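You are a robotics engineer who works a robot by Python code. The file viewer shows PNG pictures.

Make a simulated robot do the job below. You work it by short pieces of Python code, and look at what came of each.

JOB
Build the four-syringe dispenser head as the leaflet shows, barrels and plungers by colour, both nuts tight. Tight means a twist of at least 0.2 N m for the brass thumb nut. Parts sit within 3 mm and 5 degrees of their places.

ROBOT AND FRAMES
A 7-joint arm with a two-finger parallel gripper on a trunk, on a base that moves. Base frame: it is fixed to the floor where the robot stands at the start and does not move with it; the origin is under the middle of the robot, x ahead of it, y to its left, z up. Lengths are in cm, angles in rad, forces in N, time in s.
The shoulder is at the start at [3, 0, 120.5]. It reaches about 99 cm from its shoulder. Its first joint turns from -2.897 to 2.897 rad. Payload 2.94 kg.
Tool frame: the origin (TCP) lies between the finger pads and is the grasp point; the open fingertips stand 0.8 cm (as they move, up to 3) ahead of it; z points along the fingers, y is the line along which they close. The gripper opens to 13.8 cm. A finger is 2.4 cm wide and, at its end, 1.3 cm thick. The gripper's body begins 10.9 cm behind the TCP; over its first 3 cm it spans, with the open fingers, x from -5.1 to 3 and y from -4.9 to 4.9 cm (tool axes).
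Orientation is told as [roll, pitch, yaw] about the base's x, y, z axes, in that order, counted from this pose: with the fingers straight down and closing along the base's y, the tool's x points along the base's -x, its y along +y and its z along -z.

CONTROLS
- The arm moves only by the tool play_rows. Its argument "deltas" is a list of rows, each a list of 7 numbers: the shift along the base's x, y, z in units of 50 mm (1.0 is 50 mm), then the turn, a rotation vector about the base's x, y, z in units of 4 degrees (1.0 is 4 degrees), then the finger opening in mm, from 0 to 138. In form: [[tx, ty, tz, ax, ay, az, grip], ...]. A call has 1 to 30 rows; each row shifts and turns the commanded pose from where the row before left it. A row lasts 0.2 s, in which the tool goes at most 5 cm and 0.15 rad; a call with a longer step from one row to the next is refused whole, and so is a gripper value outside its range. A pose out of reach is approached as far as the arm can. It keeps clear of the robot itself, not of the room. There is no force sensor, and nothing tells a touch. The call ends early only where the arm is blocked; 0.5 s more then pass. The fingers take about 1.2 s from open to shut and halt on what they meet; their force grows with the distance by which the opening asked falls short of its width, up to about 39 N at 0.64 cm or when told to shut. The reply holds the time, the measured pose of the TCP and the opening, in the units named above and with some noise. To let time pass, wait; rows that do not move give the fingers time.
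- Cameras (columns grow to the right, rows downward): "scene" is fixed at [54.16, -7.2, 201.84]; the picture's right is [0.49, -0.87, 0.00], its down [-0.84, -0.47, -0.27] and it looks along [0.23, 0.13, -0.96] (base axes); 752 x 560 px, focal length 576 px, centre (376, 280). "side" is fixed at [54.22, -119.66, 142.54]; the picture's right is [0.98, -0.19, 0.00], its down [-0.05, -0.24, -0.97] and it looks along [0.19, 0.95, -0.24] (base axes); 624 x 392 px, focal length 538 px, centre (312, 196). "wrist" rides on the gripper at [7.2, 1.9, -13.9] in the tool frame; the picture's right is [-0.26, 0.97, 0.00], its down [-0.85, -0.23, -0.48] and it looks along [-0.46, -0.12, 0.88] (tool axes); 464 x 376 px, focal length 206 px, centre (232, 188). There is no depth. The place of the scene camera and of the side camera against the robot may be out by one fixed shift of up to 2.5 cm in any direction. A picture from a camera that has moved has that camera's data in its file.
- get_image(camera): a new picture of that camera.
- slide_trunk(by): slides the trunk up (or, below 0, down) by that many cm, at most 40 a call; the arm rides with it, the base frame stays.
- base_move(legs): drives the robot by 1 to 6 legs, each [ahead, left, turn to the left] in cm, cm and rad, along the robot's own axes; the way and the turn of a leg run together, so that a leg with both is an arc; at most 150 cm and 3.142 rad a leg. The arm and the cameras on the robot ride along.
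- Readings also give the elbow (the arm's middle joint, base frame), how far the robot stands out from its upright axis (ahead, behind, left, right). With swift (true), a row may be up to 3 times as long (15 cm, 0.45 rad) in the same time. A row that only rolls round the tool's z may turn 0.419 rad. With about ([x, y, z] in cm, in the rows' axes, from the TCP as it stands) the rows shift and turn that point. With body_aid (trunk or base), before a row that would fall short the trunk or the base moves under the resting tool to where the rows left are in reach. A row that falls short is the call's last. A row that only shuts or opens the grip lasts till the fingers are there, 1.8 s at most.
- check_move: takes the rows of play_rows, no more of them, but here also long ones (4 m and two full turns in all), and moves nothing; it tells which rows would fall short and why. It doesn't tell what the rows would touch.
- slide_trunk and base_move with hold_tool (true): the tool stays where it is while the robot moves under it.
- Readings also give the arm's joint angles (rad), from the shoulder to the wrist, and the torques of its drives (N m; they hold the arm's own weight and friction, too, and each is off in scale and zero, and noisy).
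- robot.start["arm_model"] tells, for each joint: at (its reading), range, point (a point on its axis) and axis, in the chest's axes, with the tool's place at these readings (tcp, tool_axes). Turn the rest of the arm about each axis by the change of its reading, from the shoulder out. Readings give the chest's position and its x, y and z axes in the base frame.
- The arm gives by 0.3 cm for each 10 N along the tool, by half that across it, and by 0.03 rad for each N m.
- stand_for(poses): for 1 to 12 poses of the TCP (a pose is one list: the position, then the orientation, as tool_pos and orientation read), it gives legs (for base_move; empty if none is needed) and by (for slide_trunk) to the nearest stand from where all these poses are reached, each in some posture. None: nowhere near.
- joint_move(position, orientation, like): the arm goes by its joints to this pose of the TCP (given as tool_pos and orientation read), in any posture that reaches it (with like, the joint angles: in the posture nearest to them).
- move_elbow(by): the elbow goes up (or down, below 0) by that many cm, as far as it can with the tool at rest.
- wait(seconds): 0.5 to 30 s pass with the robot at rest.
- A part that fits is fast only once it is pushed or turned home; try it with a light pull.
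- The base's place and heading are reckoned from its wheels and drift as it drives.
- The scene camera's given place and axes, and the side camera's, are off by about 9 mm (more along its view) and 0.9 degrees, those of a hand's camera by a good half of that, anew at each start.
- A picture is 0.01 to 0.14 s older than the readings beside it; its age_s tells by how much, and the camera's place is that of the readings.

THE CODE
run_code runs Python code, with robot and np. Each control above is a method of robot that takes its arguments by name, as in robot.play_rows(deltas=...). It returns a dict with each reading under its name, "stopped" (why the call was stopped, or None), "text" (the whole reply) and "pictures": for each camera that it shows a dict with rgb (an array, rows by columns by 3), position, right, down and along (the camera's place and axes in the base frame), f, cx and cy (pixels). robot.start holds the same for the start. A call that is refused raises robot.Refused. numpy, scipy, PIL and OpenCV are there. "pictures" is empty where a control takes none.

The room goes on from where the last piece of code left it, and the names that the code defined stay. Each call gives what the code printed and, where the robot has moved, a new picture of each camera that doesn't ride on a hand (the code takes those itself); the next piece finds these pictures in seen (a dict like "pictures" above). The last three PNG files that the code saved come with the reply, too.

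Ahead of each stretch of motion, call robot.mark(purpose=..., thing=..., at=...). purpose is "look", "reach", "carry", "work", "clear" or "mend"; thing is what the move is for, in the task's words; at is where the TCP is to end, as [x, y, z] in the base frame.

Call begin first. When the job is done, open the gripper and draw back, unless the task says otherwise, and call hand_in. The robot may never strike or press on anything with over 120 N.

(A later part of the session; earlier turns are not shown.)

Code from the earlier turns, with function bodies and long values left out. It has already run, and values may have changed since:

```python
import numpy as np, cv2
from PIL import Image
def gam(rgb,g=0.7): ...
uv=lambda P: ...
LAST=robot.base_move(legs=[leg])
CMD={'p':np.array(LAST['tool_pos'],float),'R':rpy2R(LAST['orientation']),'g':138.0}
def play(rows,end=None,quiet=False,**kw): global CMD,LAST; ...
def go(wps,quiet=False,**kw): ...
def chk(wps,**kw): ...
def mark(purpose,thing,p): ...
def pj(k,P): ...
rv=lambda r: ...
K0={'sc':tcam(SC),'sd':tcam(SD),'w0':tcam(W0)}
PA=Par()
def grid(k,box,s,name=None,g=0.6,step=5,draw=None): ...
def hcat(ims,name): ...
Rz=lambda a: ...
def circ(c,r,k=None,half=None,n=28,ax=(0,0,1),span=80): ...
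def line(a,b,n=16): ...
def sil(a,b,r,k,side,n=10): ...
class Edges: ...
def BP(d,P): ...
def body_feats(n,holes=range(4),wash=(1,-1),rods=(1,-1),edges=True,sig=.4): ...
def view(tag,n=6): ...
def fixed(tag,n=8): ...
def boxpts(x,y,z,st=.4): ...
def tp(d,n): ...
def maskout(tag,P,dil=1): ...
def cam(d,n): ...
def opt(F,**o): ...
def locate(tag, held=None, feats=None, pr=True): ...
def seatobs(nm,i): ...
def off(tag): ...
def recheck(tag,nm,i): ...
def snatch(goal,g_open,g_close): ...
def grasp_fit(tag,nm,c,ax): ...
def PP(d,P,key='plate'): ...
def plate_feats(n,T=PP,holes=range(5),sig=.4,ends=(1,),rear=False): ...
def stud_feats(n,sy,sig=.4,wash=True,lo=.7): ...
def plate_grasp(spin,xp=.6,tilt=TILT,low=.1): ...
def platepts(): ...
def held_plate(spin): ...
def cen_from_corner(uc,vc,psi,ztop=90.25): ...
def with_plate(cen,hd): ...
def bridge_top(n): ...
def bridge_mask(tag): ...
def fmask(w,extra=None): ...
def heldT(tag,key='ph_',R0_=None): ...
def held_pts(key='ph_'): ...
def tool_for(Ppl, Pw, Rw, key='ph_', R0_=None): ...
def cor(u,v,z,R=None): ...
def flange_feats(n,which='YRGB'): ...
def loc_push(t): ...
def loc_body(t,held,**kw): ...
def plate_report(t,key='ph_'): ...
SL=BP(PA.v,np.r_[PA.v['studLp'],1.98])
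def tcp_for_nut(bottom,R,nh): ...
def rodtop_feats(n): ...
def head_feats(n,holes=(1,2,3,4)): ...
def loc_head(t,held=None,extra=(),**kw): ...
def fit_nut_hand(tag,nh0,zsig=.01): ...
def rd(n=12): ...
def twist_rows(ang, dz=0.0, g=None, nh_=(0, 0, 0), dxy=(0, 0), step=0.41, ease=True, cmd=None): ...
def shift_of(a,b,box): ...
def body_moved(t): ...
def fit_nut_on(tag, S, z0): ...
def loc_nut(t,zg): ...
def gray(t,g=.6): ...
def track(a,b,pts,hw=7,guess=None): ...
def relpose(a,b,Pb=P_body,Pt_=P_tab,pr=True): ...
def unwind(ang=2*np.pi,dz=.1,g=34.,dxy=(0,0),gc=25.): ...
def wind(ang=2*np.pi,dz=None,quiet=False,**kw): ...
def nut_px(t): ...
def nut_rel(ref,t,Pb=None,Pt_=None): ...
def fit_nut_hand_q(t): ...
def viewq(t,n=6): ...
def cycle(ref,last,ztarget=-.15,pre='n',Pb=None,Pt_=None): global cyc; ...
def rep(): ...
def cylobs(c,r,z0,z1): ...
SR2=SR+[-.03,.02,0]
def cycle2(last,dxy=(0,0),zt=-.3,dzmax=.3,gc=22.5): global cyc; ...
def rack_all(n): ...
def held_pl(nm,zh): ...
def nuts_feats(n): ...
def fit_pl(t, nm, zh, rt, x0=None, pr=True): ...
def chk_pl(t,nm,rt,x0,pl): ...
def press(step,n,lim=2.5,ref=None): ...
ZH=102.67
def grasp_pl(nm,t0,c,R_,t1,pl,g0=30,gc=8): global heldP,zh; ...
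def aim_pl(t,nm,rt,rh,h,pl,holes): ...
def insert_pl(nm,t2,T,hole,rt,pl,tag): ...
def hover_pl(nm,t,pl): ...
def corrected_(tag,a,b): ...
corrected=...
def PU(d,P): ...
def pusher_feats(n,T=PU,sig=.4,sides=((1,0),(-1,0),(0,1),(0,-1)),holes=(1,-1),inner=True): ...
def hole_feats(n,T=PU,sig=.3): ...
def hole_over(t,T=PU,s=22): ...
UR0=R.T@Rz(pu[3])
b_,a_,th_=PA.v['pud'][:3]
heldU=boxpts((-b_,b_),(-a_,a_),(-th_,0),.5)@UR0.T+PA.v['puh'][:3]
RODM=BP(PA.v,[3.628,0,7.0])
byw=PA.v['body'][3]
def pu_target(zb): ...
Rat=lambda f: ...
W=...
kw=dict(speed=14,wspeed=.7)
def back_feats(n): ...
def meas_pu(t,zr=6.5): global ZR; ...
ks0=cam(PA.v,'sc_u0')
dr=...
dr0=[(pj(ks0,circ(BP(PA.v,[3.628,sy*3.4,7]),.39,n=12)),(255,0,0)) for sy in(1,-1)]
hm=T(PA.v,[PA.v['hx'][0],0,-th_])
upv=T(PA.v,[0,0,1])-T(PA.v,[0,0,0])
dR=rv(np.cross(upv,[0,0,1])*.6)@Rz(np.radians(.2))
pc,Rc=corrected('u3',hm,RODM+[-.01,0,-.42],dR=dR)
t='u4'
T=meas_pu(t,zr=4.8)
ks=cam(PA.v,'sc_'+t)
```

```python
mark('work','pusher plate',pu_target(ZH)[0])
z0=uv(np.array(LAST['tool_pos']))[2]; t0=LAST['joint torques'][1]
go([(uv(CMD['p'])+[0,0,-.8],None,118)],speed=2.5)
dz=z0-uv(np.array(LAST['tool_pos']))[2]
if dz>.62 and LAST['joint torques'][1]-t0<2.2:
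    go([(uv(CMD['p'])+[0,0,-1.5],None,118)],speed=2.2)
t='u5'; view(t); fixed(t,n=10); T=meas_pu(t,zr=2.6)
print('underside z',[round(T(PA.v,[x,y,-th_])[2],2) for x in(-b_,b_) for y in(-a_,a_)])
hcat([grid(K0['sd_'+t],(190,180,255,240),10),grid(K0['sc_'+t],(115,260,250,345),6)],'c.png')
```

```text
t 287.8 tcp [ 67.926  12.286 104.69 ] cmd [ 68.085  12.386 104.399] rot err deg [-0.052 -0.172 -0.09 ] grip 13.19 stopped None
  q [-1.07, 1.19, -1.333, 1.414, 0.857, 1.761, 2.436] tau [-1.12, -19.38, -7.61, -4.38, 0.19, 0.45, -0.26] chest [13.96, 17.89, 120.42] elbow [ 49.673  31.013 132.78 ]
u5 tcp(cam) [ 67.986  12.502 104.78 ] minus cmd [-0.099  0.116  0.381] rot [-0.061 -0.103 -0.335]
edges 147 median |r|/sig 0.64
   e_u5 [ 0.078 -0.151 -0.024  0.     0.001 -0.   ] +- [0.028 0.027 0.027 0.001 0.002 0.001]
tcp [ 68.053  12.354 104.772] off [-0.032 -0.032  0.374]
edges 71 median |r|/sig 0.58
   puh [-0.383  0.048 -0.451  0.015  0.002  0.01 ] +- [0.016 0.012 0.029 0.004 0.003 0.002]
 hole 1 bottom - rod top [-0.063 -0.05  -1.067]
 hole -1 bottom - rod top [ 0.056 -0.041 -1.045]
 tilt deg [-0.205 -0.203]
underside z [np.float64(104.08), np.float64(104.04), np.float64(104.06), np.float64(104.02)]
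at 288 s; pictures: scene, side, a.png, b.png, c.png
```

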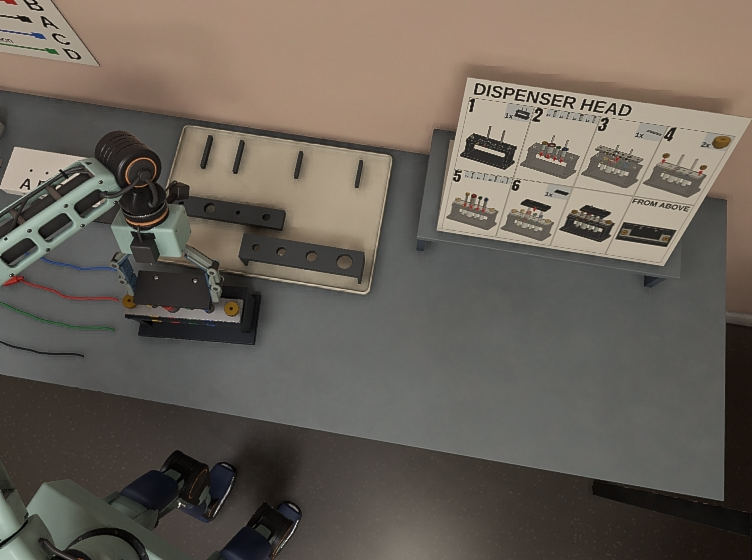

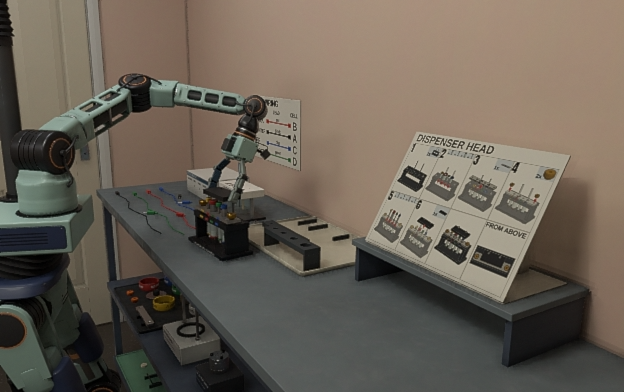

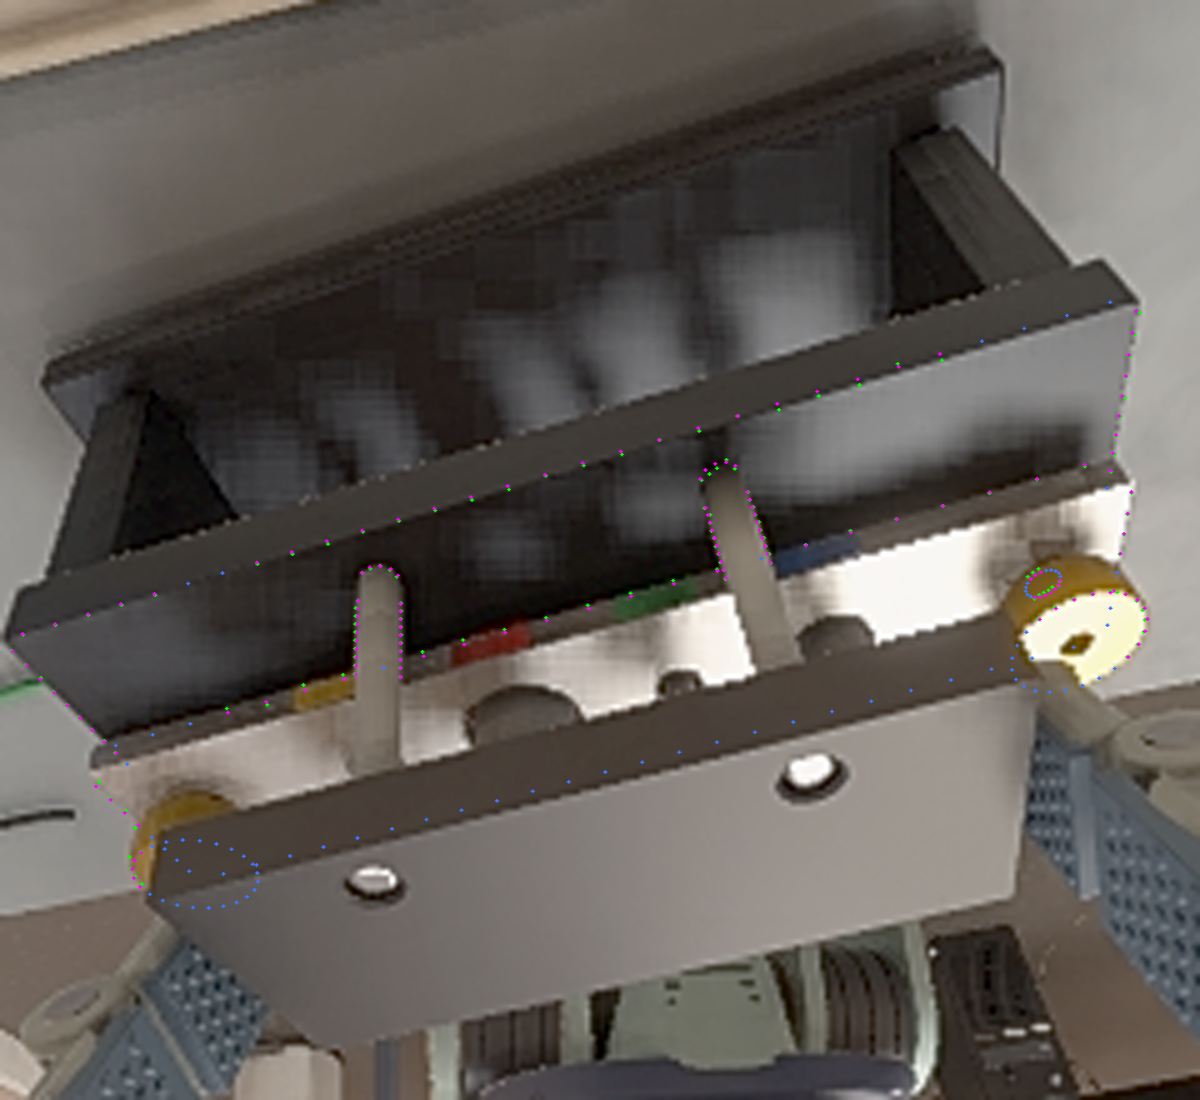

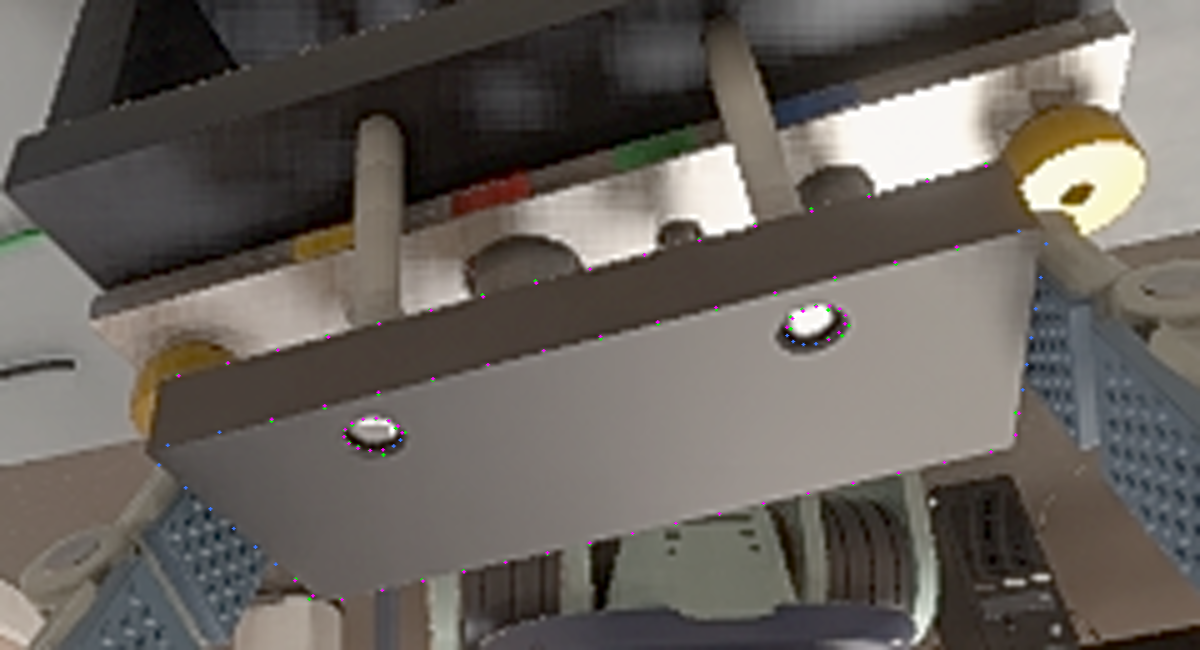

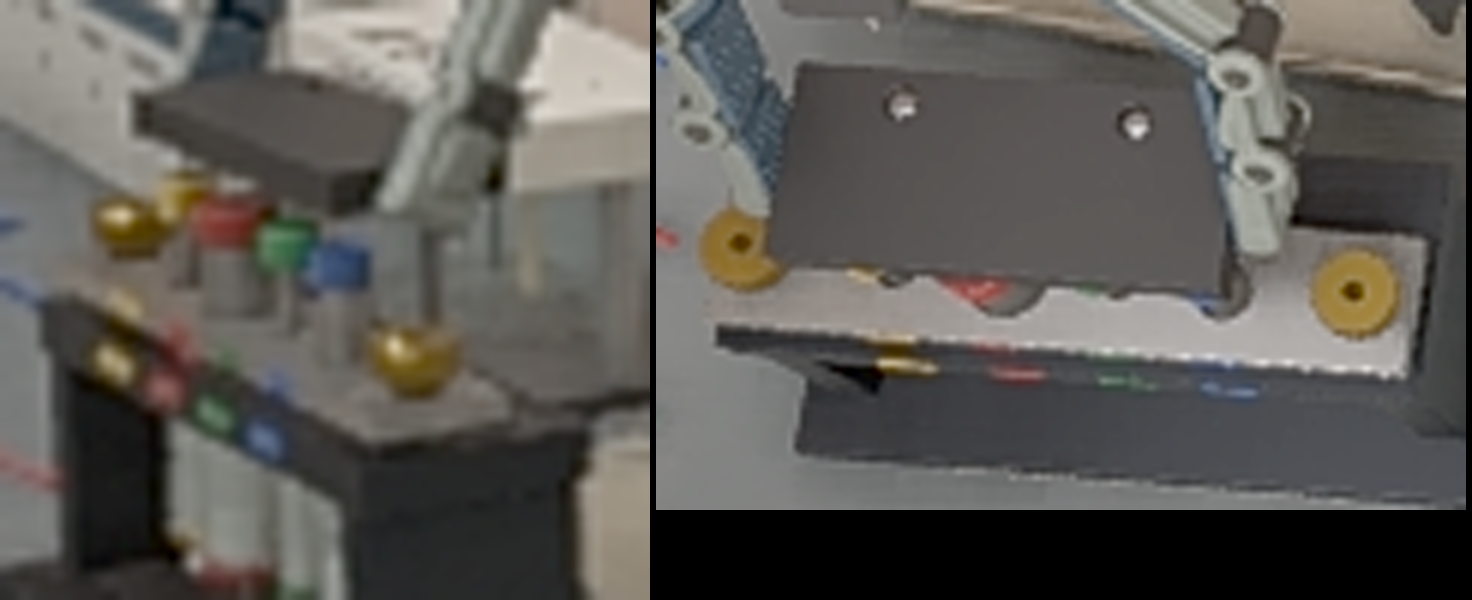

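```python
go([(uv(CMD['p'])+[0,0,-1.5],None,118)],speed=2.2)
t='u6'; view(t); fixed(t,n=10); T=meas_pu(t,zr=2.2)
print('underside z',[round(T(PA.v,[x,y,-th_])[2],2) for x in(-b_,b_) for y in(-a_,a_)])
hcat([grid(K0['sd_'+t],(190,180,255,240),10),grid(K0['sc_'+t],(115,260,250,345),6)],'c.png')
```

```text
t 289.2 tcp [ 67.95   12.351 103.35 ] cmd [ 68.085  12.386 102.899] rot err deg [ 0.178  0.137 -0.446] grip 13.19 stopped None
  q [-1.063, 1.204, -1.316, 1.417, 0.867, 1.745, 2.436] tau [-0.39, -16.82, -5.12, -4.36, 0.85, -0.26, -0.11] chest [13.95, 18.01, 120.5] elbow [ 49.859  30.882 132.52 ]
u6 tcp(cam) [ 68.153  12.513 103.646] minus cmd [0.068 0.127 0.747] rot [ 0.212  0.133 -0.282]
edges 144 median |r|/sig 0.6
   e_u6 [-0.054 -0.148 -0.137  0.     0.002  0.002] +- [0.026 0.026 0.027 0.001 0.002 0.001]
tcp [ 68.078  12.343 103.536] off [-0.007 -0.043  0.637]
edges 74 median |r|/sig 0.56
   puh [-0.37   0.028 -0.465  0.014  0.001  0.009] +- [0.016 0.011 0.03  0.004 0.003 0.002]
 hole 1 bottom - rod top [-0.015 -0.03  -2.321]
 hole -1 bottom - rod top [ 0.08  -0.022 -2.271]
 tilt deg [ 0.114 -0.415]
underside z [np.float64(102.86), np.float64(102.77), np.float64(102.87), np.float64(102.77)]
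at 289 s; pictures: scene, side, a.png, b.png, c.png
```

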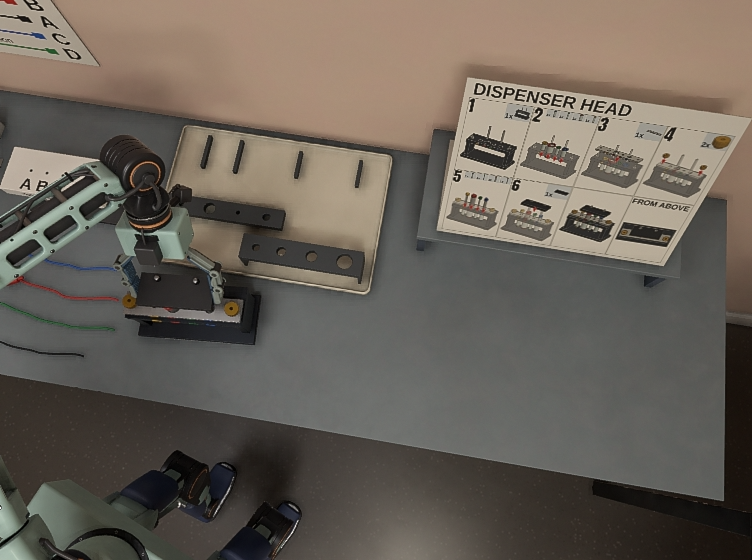

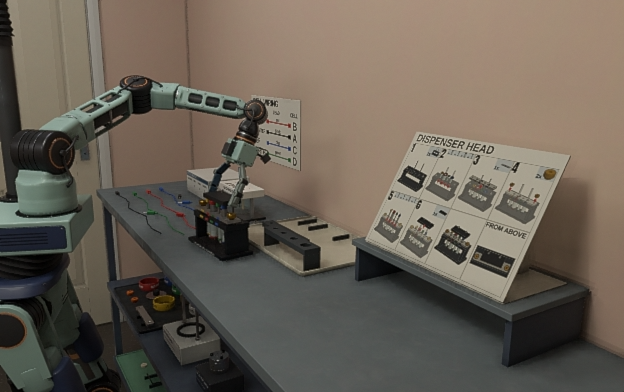

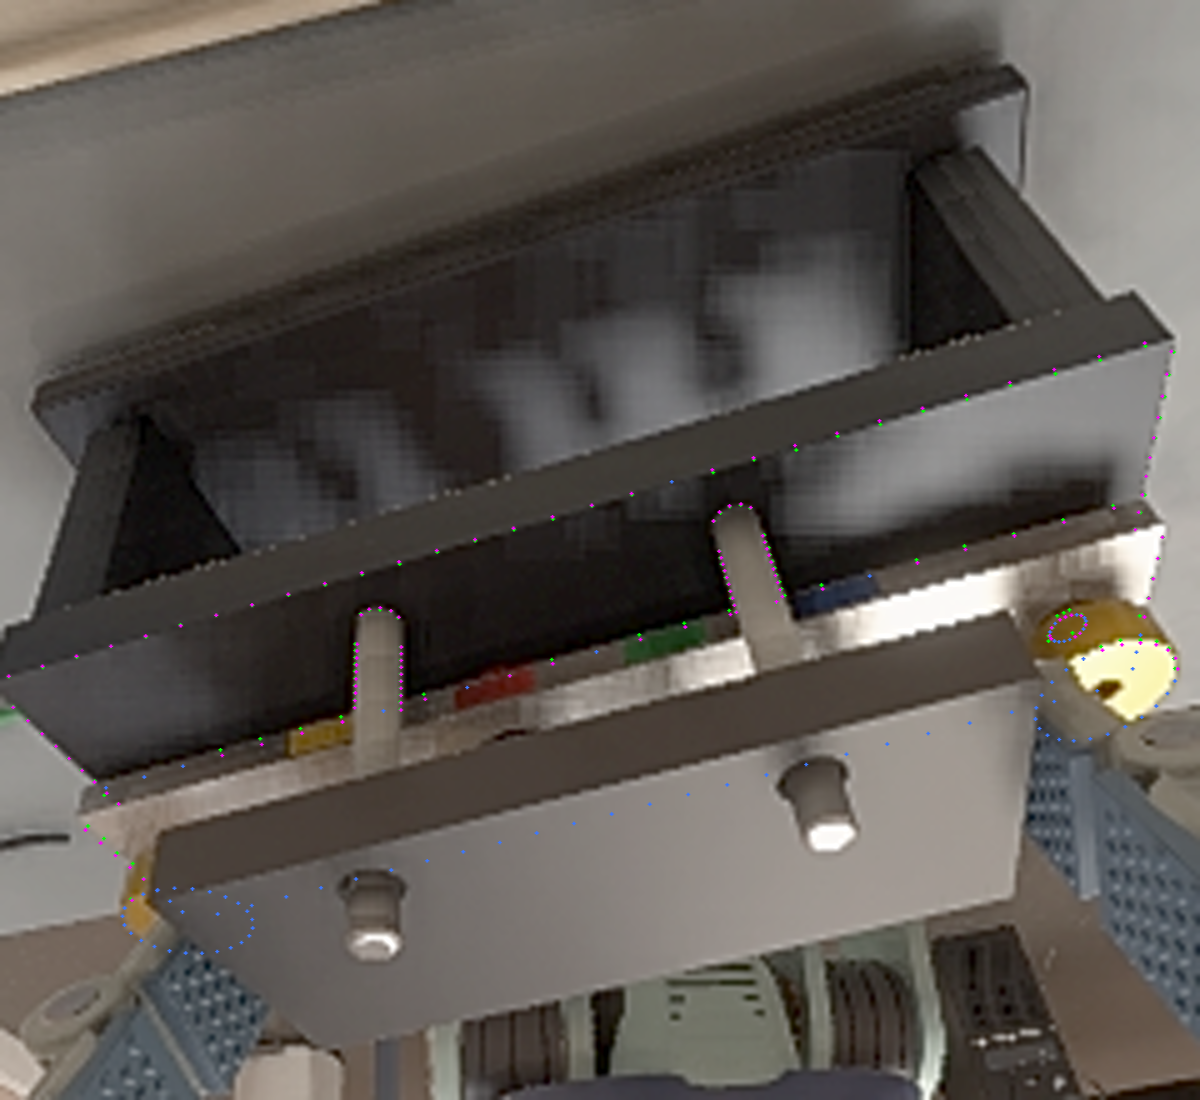

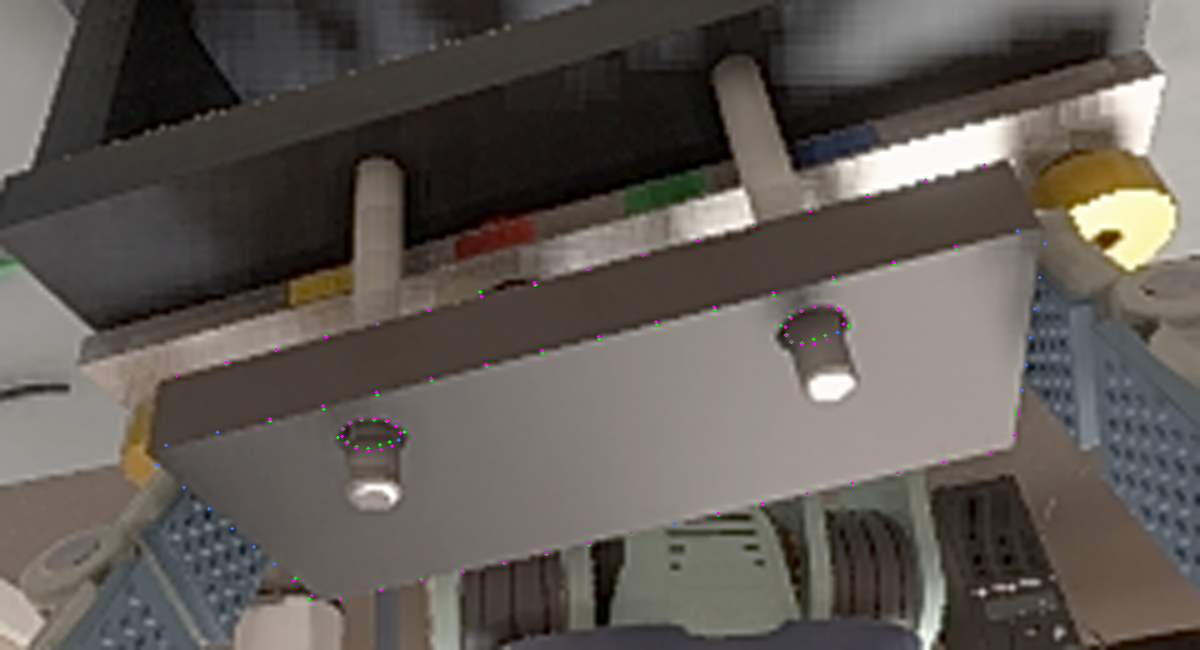

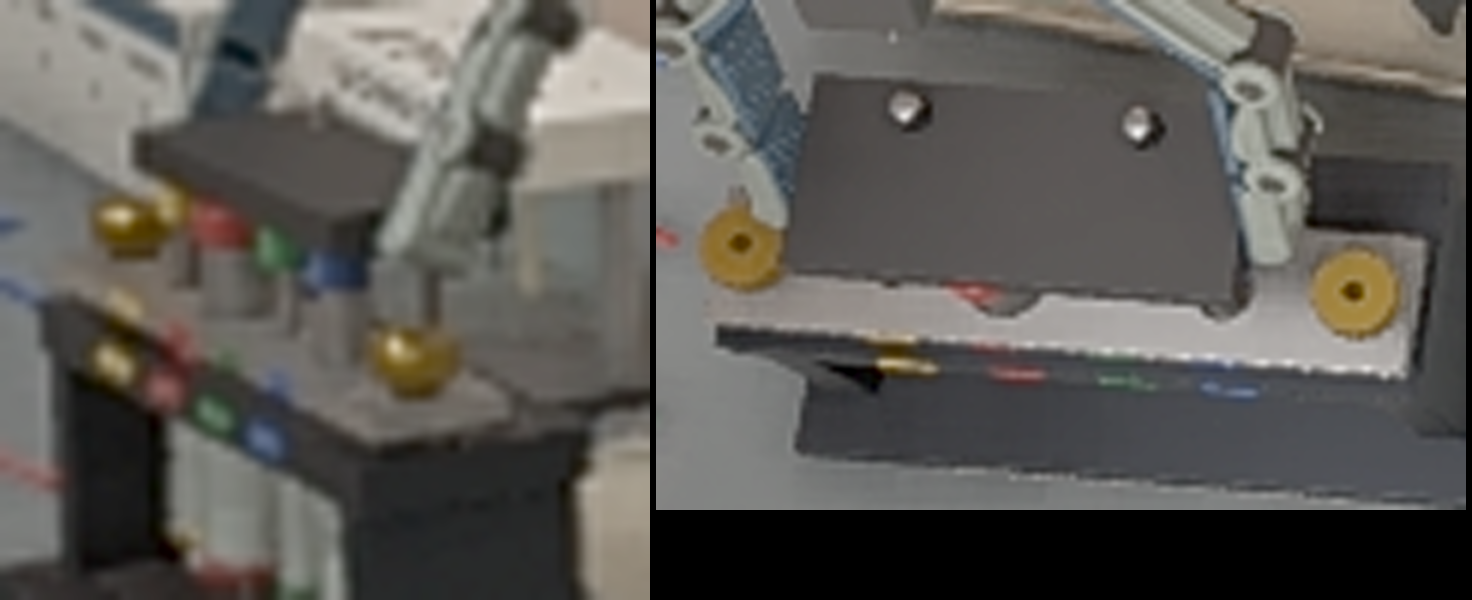

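```python
p0=uv(CMD['p']); e=dict(CMD); e['g']=138.; e['p']=CMD['p']+[0,0,.25]
mark('clear','pusher plate',p0+[2.5,0,14])
play([[0,0,.035,0,0,0,118],[0,0,.015,0,0,0,138],[0,0,0,0,0,0,138]],e,quiet=True); rep()
W=[(p0+[0,0,3.5],None,138,5),(p0+[2.5,0,14],None,138,13)]
chk(W); go(W)
t='z0'; view(t); fixed(t,n=14)
Image.fromarray(cv2.resize(gam(K0[t]['rgb'],.6),None,fx=2.5,fy=2.5,interpolation=cv2.INTER_CUBIC)).save('a.png')
hcat([grid(K0['sd_'+t],(185,185,260,265),9),grid(K0['sc_'+t],(115,260,270,350),5)],'c.png')
```

```text
t 290.1 tau [-0.21, -19.18, -7.77, -3.47, -0.6, 0.46, -0.16] q7 2.431 yaw err 0.27 grip 13.8 tcp [ 67.974  12.417 103.33 ]
10 every row is in reach
t 292.6 tcp [ 70.324  12.296 117.05 ] cmd [ 70.585  12.386 116.899] rot err deg [0.034 0.009 0.203] grip 13.8 stopped None
  q [-0.948, 1.005, -1.274, 1.122, 0.691, 1.97, 2.555] tau [0.28, -19.08, -6.12, -5.11, -0.36, 0.73, -0.13] chest [14.1, 18.05, 120.54] elbow [ 49.476  25.944 138.96 ]
z0 tcp(cam) [ 70.544  12.41  117.21 ] minus cmd [-0.041  0.024  0.311] rot [-0.067  0.166  0.069]
at 293 s; pictures: scene, side, a.png, c.png
```

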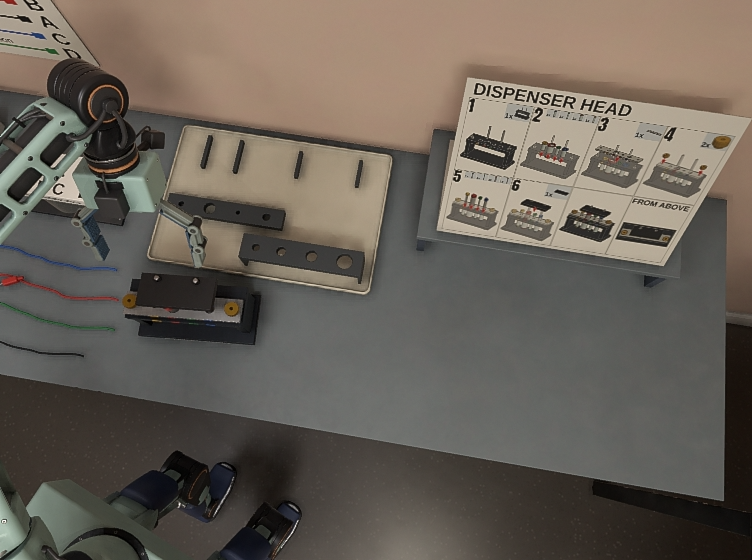

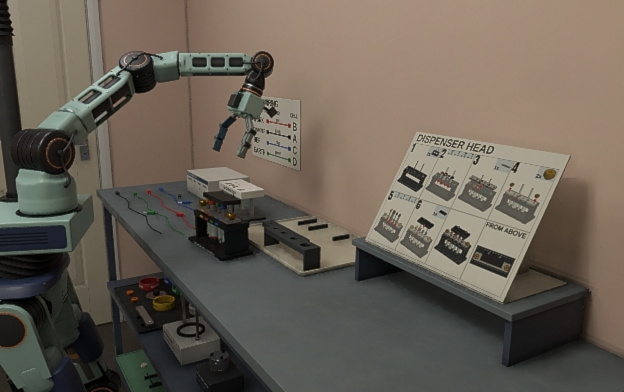

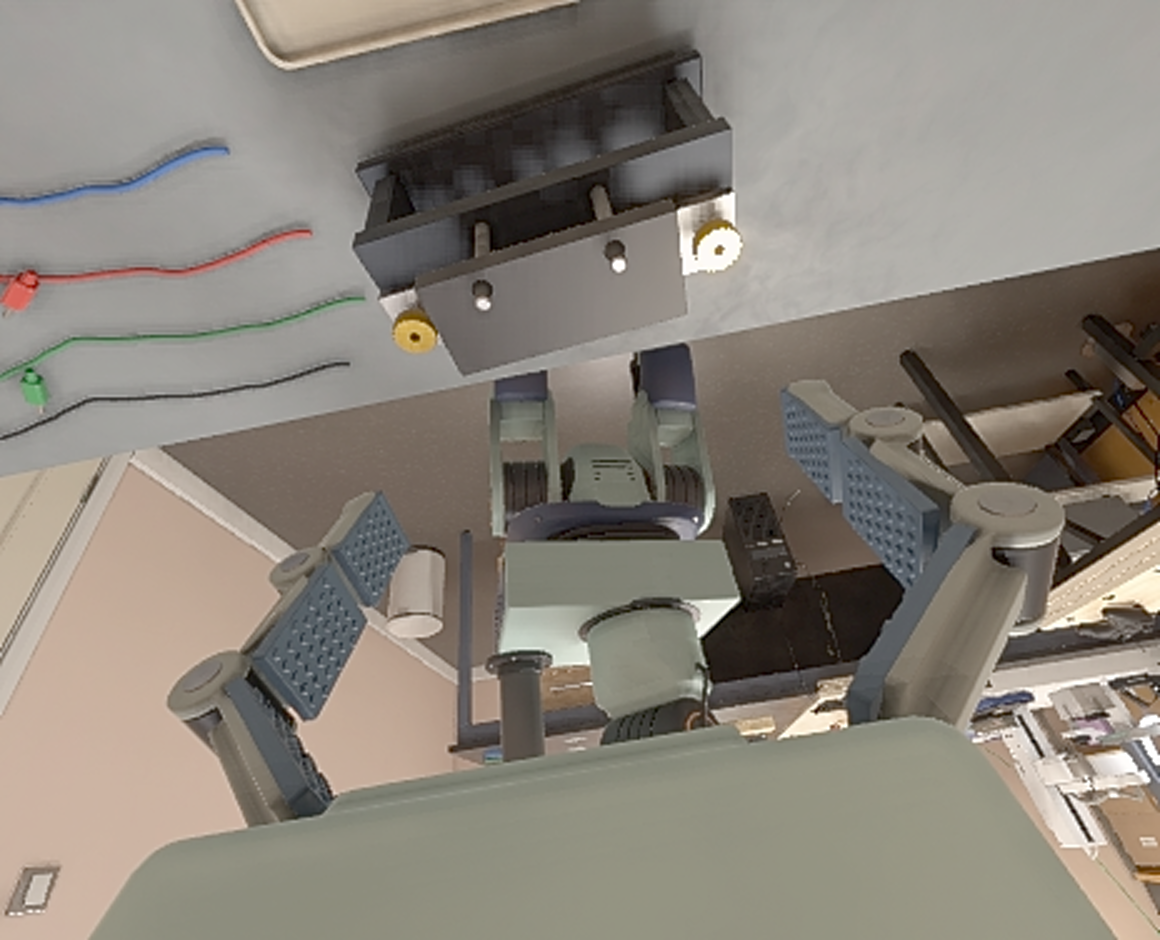

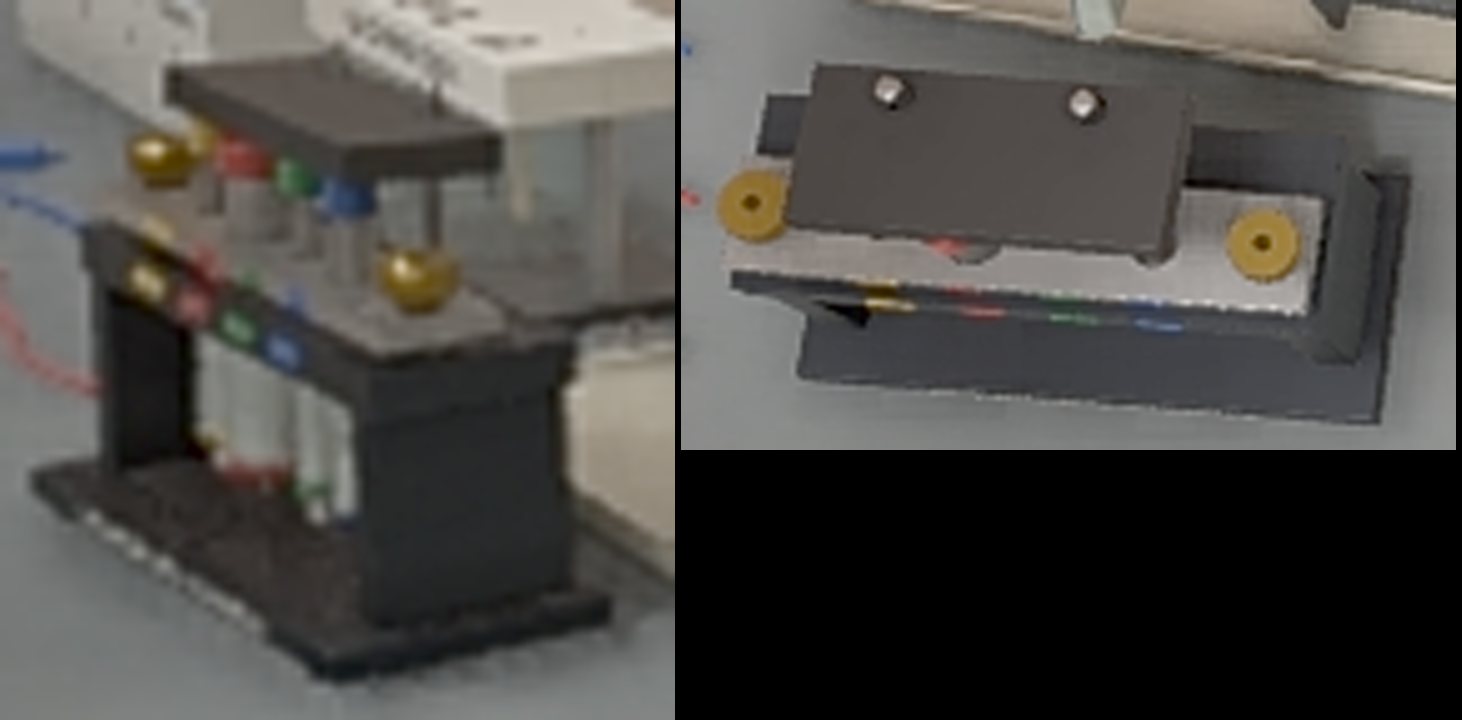

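```python
t='z0'; ZR=2.3
k=cam(PA.v,t)
Fb=[f for f in back_feats(t)]
PA.add('puF',np.r_[BP(PA.v,[3.628+PA.v['hx'][0],0,0])[:2],ZH+1.32,0,0,0],[.3,.3,.4,.08,.08,.05])
def TF(d,P): a=d['puF']; return np.asarray(P,float)@(rv(a[3:])@Rz(byw+np.pi)).T+a[:3]
PA.prior['e_'+t]=(np.zeros(6),np.array([.1]*3+[.002]*3))
m=K0[t]['mask']|maskout(t,TF(PA.v,boxpts((-b_,b_),(-a_,a_),(-th_,0),2)))
Edges(opt(Fb,mask=m)).fit(PA,['e_'+t],rngs=(2.5,1.5,1.1))
F=pusher_feats(t,TF,holes=())+pusher_feats('sc_'+t,TF,holes=(),inner=False)+pusher_feats('sd_'+t,TF,holes=(),inner=False)
EF=Edges(F); EF.fit(PA,['puF'],rngs=(2,1.3,1))
print('tilt deg',np.degrees(PA.v['puF'][3:]),'underside over heads',[round(TF(PA.v,[1.76,y,-th_])[2],2) for y in(-5,5)],'centre in body',(PA.v['puF'][:3]-PA.v['body'][:3])@Rz(byw))
hcat([EF.draw(PA.v,t,(150,60,310,160),5),EF.draw(PA.v,'sd_'+t,(195,185,250,225),12)],'a.png')
s0=robot.start['pictures']['scene']['rgb']; s1=np.clip(K0['sc_z0']['rgb'],0,255).astype(np.uint8)
hcat([s0,s1],'b.png')
hcat([robot.start['pictures']['side']['rgb'],np.clip(K0['sd_z0']['rgb'],0,255).astype(np.uint8)],'c.png')
body_moved('z0')
```

```text
edges 167 median |r|/sig 0.5
   e_z0 [-0.068 -0.011  0.029  0.003  0.001  0.003] +- [0.047 0.049 0.037 0.001 0.002 0.001]
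edges 153 median |r|/sig 0.42
   puF [ 67.957  12.338 104.046  -0.      0.054  -0.005] +- [0.009 0.013 0.013 0.003 0.005 0.002]
tilt deg [-0.009  3.091 -0.278] underside over heads [np.float64(102.87), np.float64(102.82)] centre in body [1.793 0.023 5.934]
sc right (array([-0.06, -0.12], dtype=float32), 0.988) sc left (array([ 0.22, -0.54], dtype=float32), 0.969) sd (array([ 0.13, -0.31], dtype=float32), 0.963)
at 293 s; pictures: a.png, b.png, c.png
```

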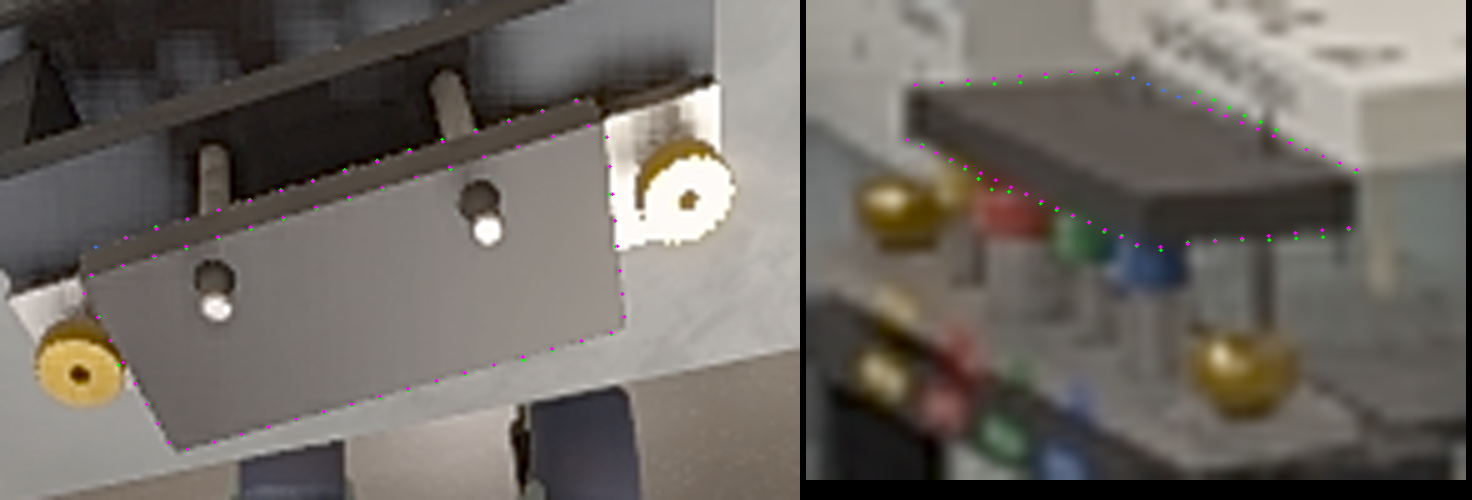

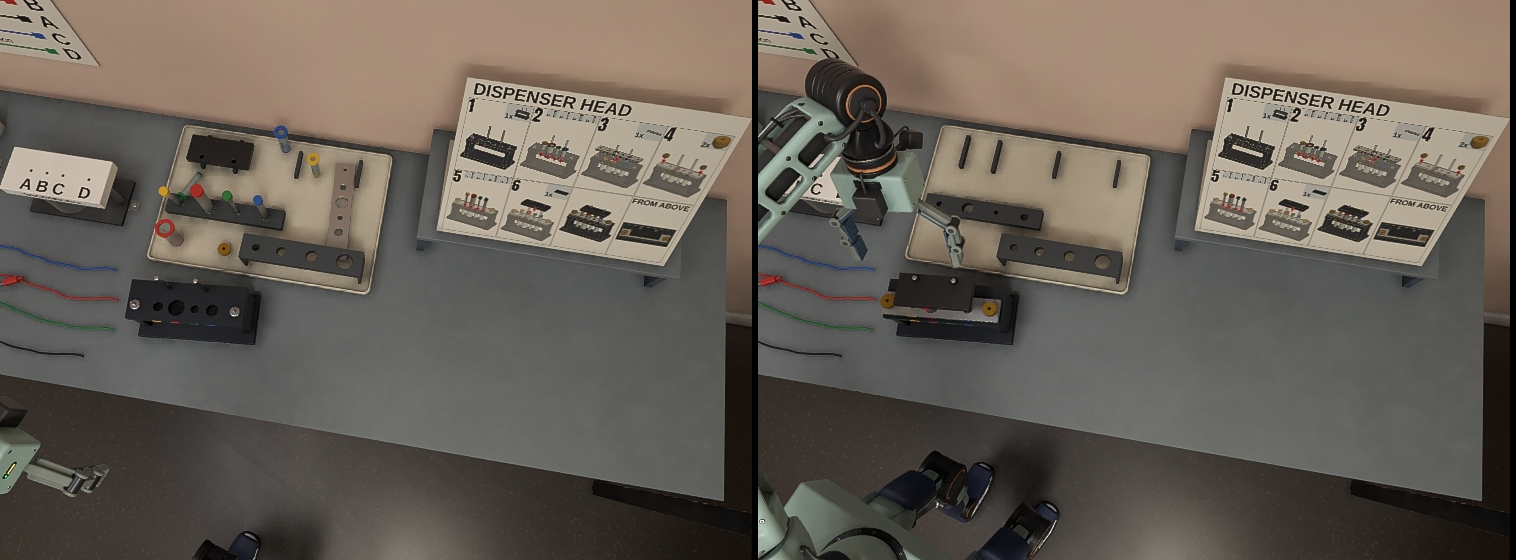

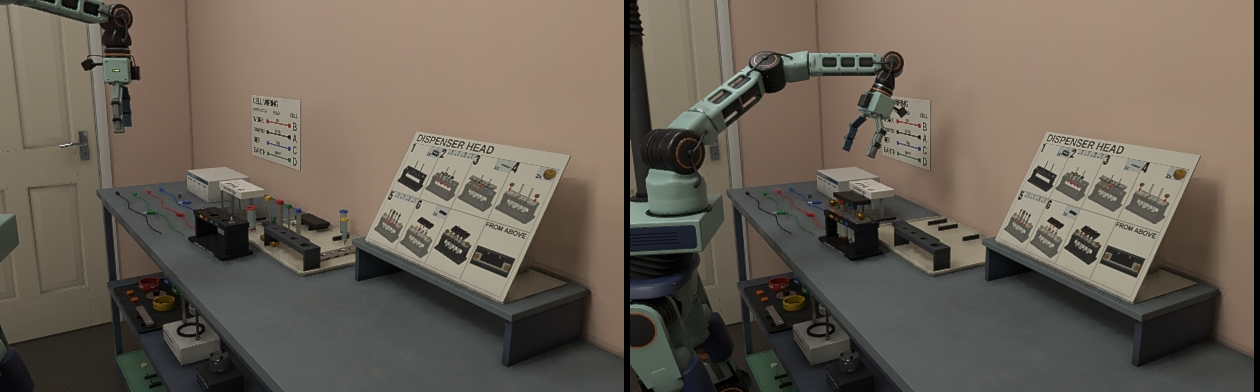

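```python
def fitF(views,lab,x0=None):
    PA.add('puF',np.r_[BP(PA.v,[3.628+PA.v['hx'][0],0,0])[:2],ZH+1.32,0,0.02,0],[.05,.05,.15,.08,.08,.01])
    F=[]
    for n in views: F+=opt(pusher_feats(n,TF,holes=(),inner=n[:2] not in('sc','sd')),**({'mask':MK[n]} if n in MK else {}))
    Edges(F).fit(PA,['puF'],rngs=(2,1.3,1),pr=False); print(lab,PA.v['puF'][:3],np.degrees(PA.v['puF'][3:]))
MK={}
fitF(['z0'],'wrist'); fitF(['sd_z0'],'side'); fitF(['z0','sc_z0'],'wrist+scene'); fitF(['sd_z0','sc_z0'],'side+scene')
MK['u6']=K0['u6']['mask']; fitF(['u6'],'wrist, while held')
for a,b in(('sd_u6','sd_z0'),): print('front corner shift px',shift_of(a,b,(201,188,212,199)))
hcat([grid(K0['sd_u6'],(195,185,250,225),12),grid(K0['sd_z0'],(195,185,250,225),12)],'a.png')
```

```text
wrist [ 67.95   12.354 104.046] [-0.681  3.47   0.121]
side [ 67.966  12.295 104.024] [ 0.073  2.101 -0.25 ]
wrist+scene [ 67.966  12.336 104.065] [-0.078  3.447 -0.251]
side+scene [ 67.965  12.336 104.02 ] [ 0.017  2.412 -0.388]
wrist, while held [ 67.963  12.356 104.128] [ 0.044  0.029 -0.228]
front corner shift px (array([-0.07, -0.21], dtype=float32), 0.88)
at 293 s; pictures: a.png
```

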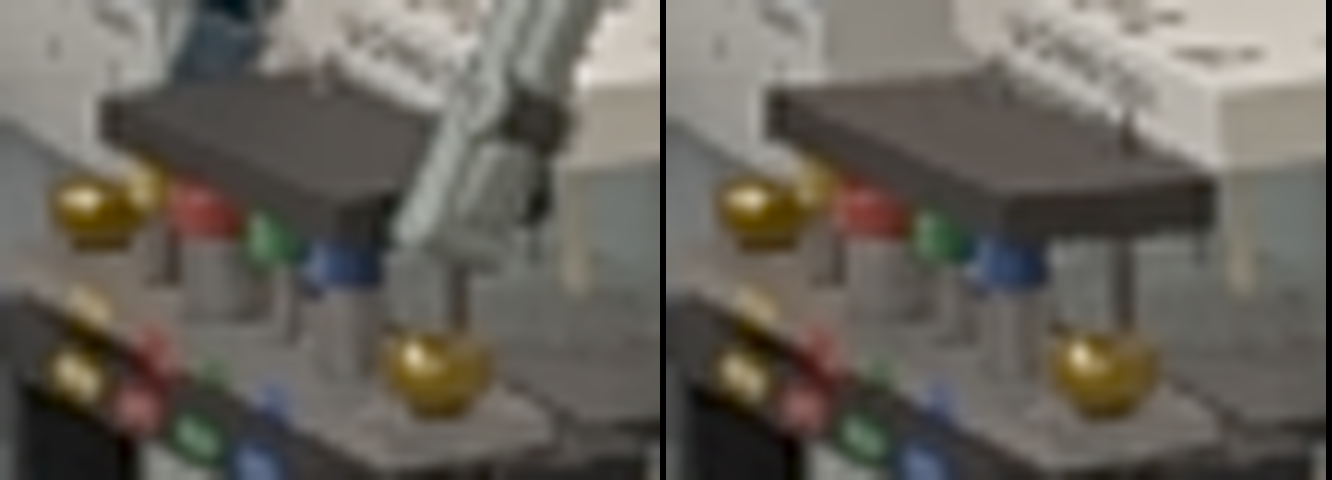

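Request:
hand_in()

```text
Handed in.
```

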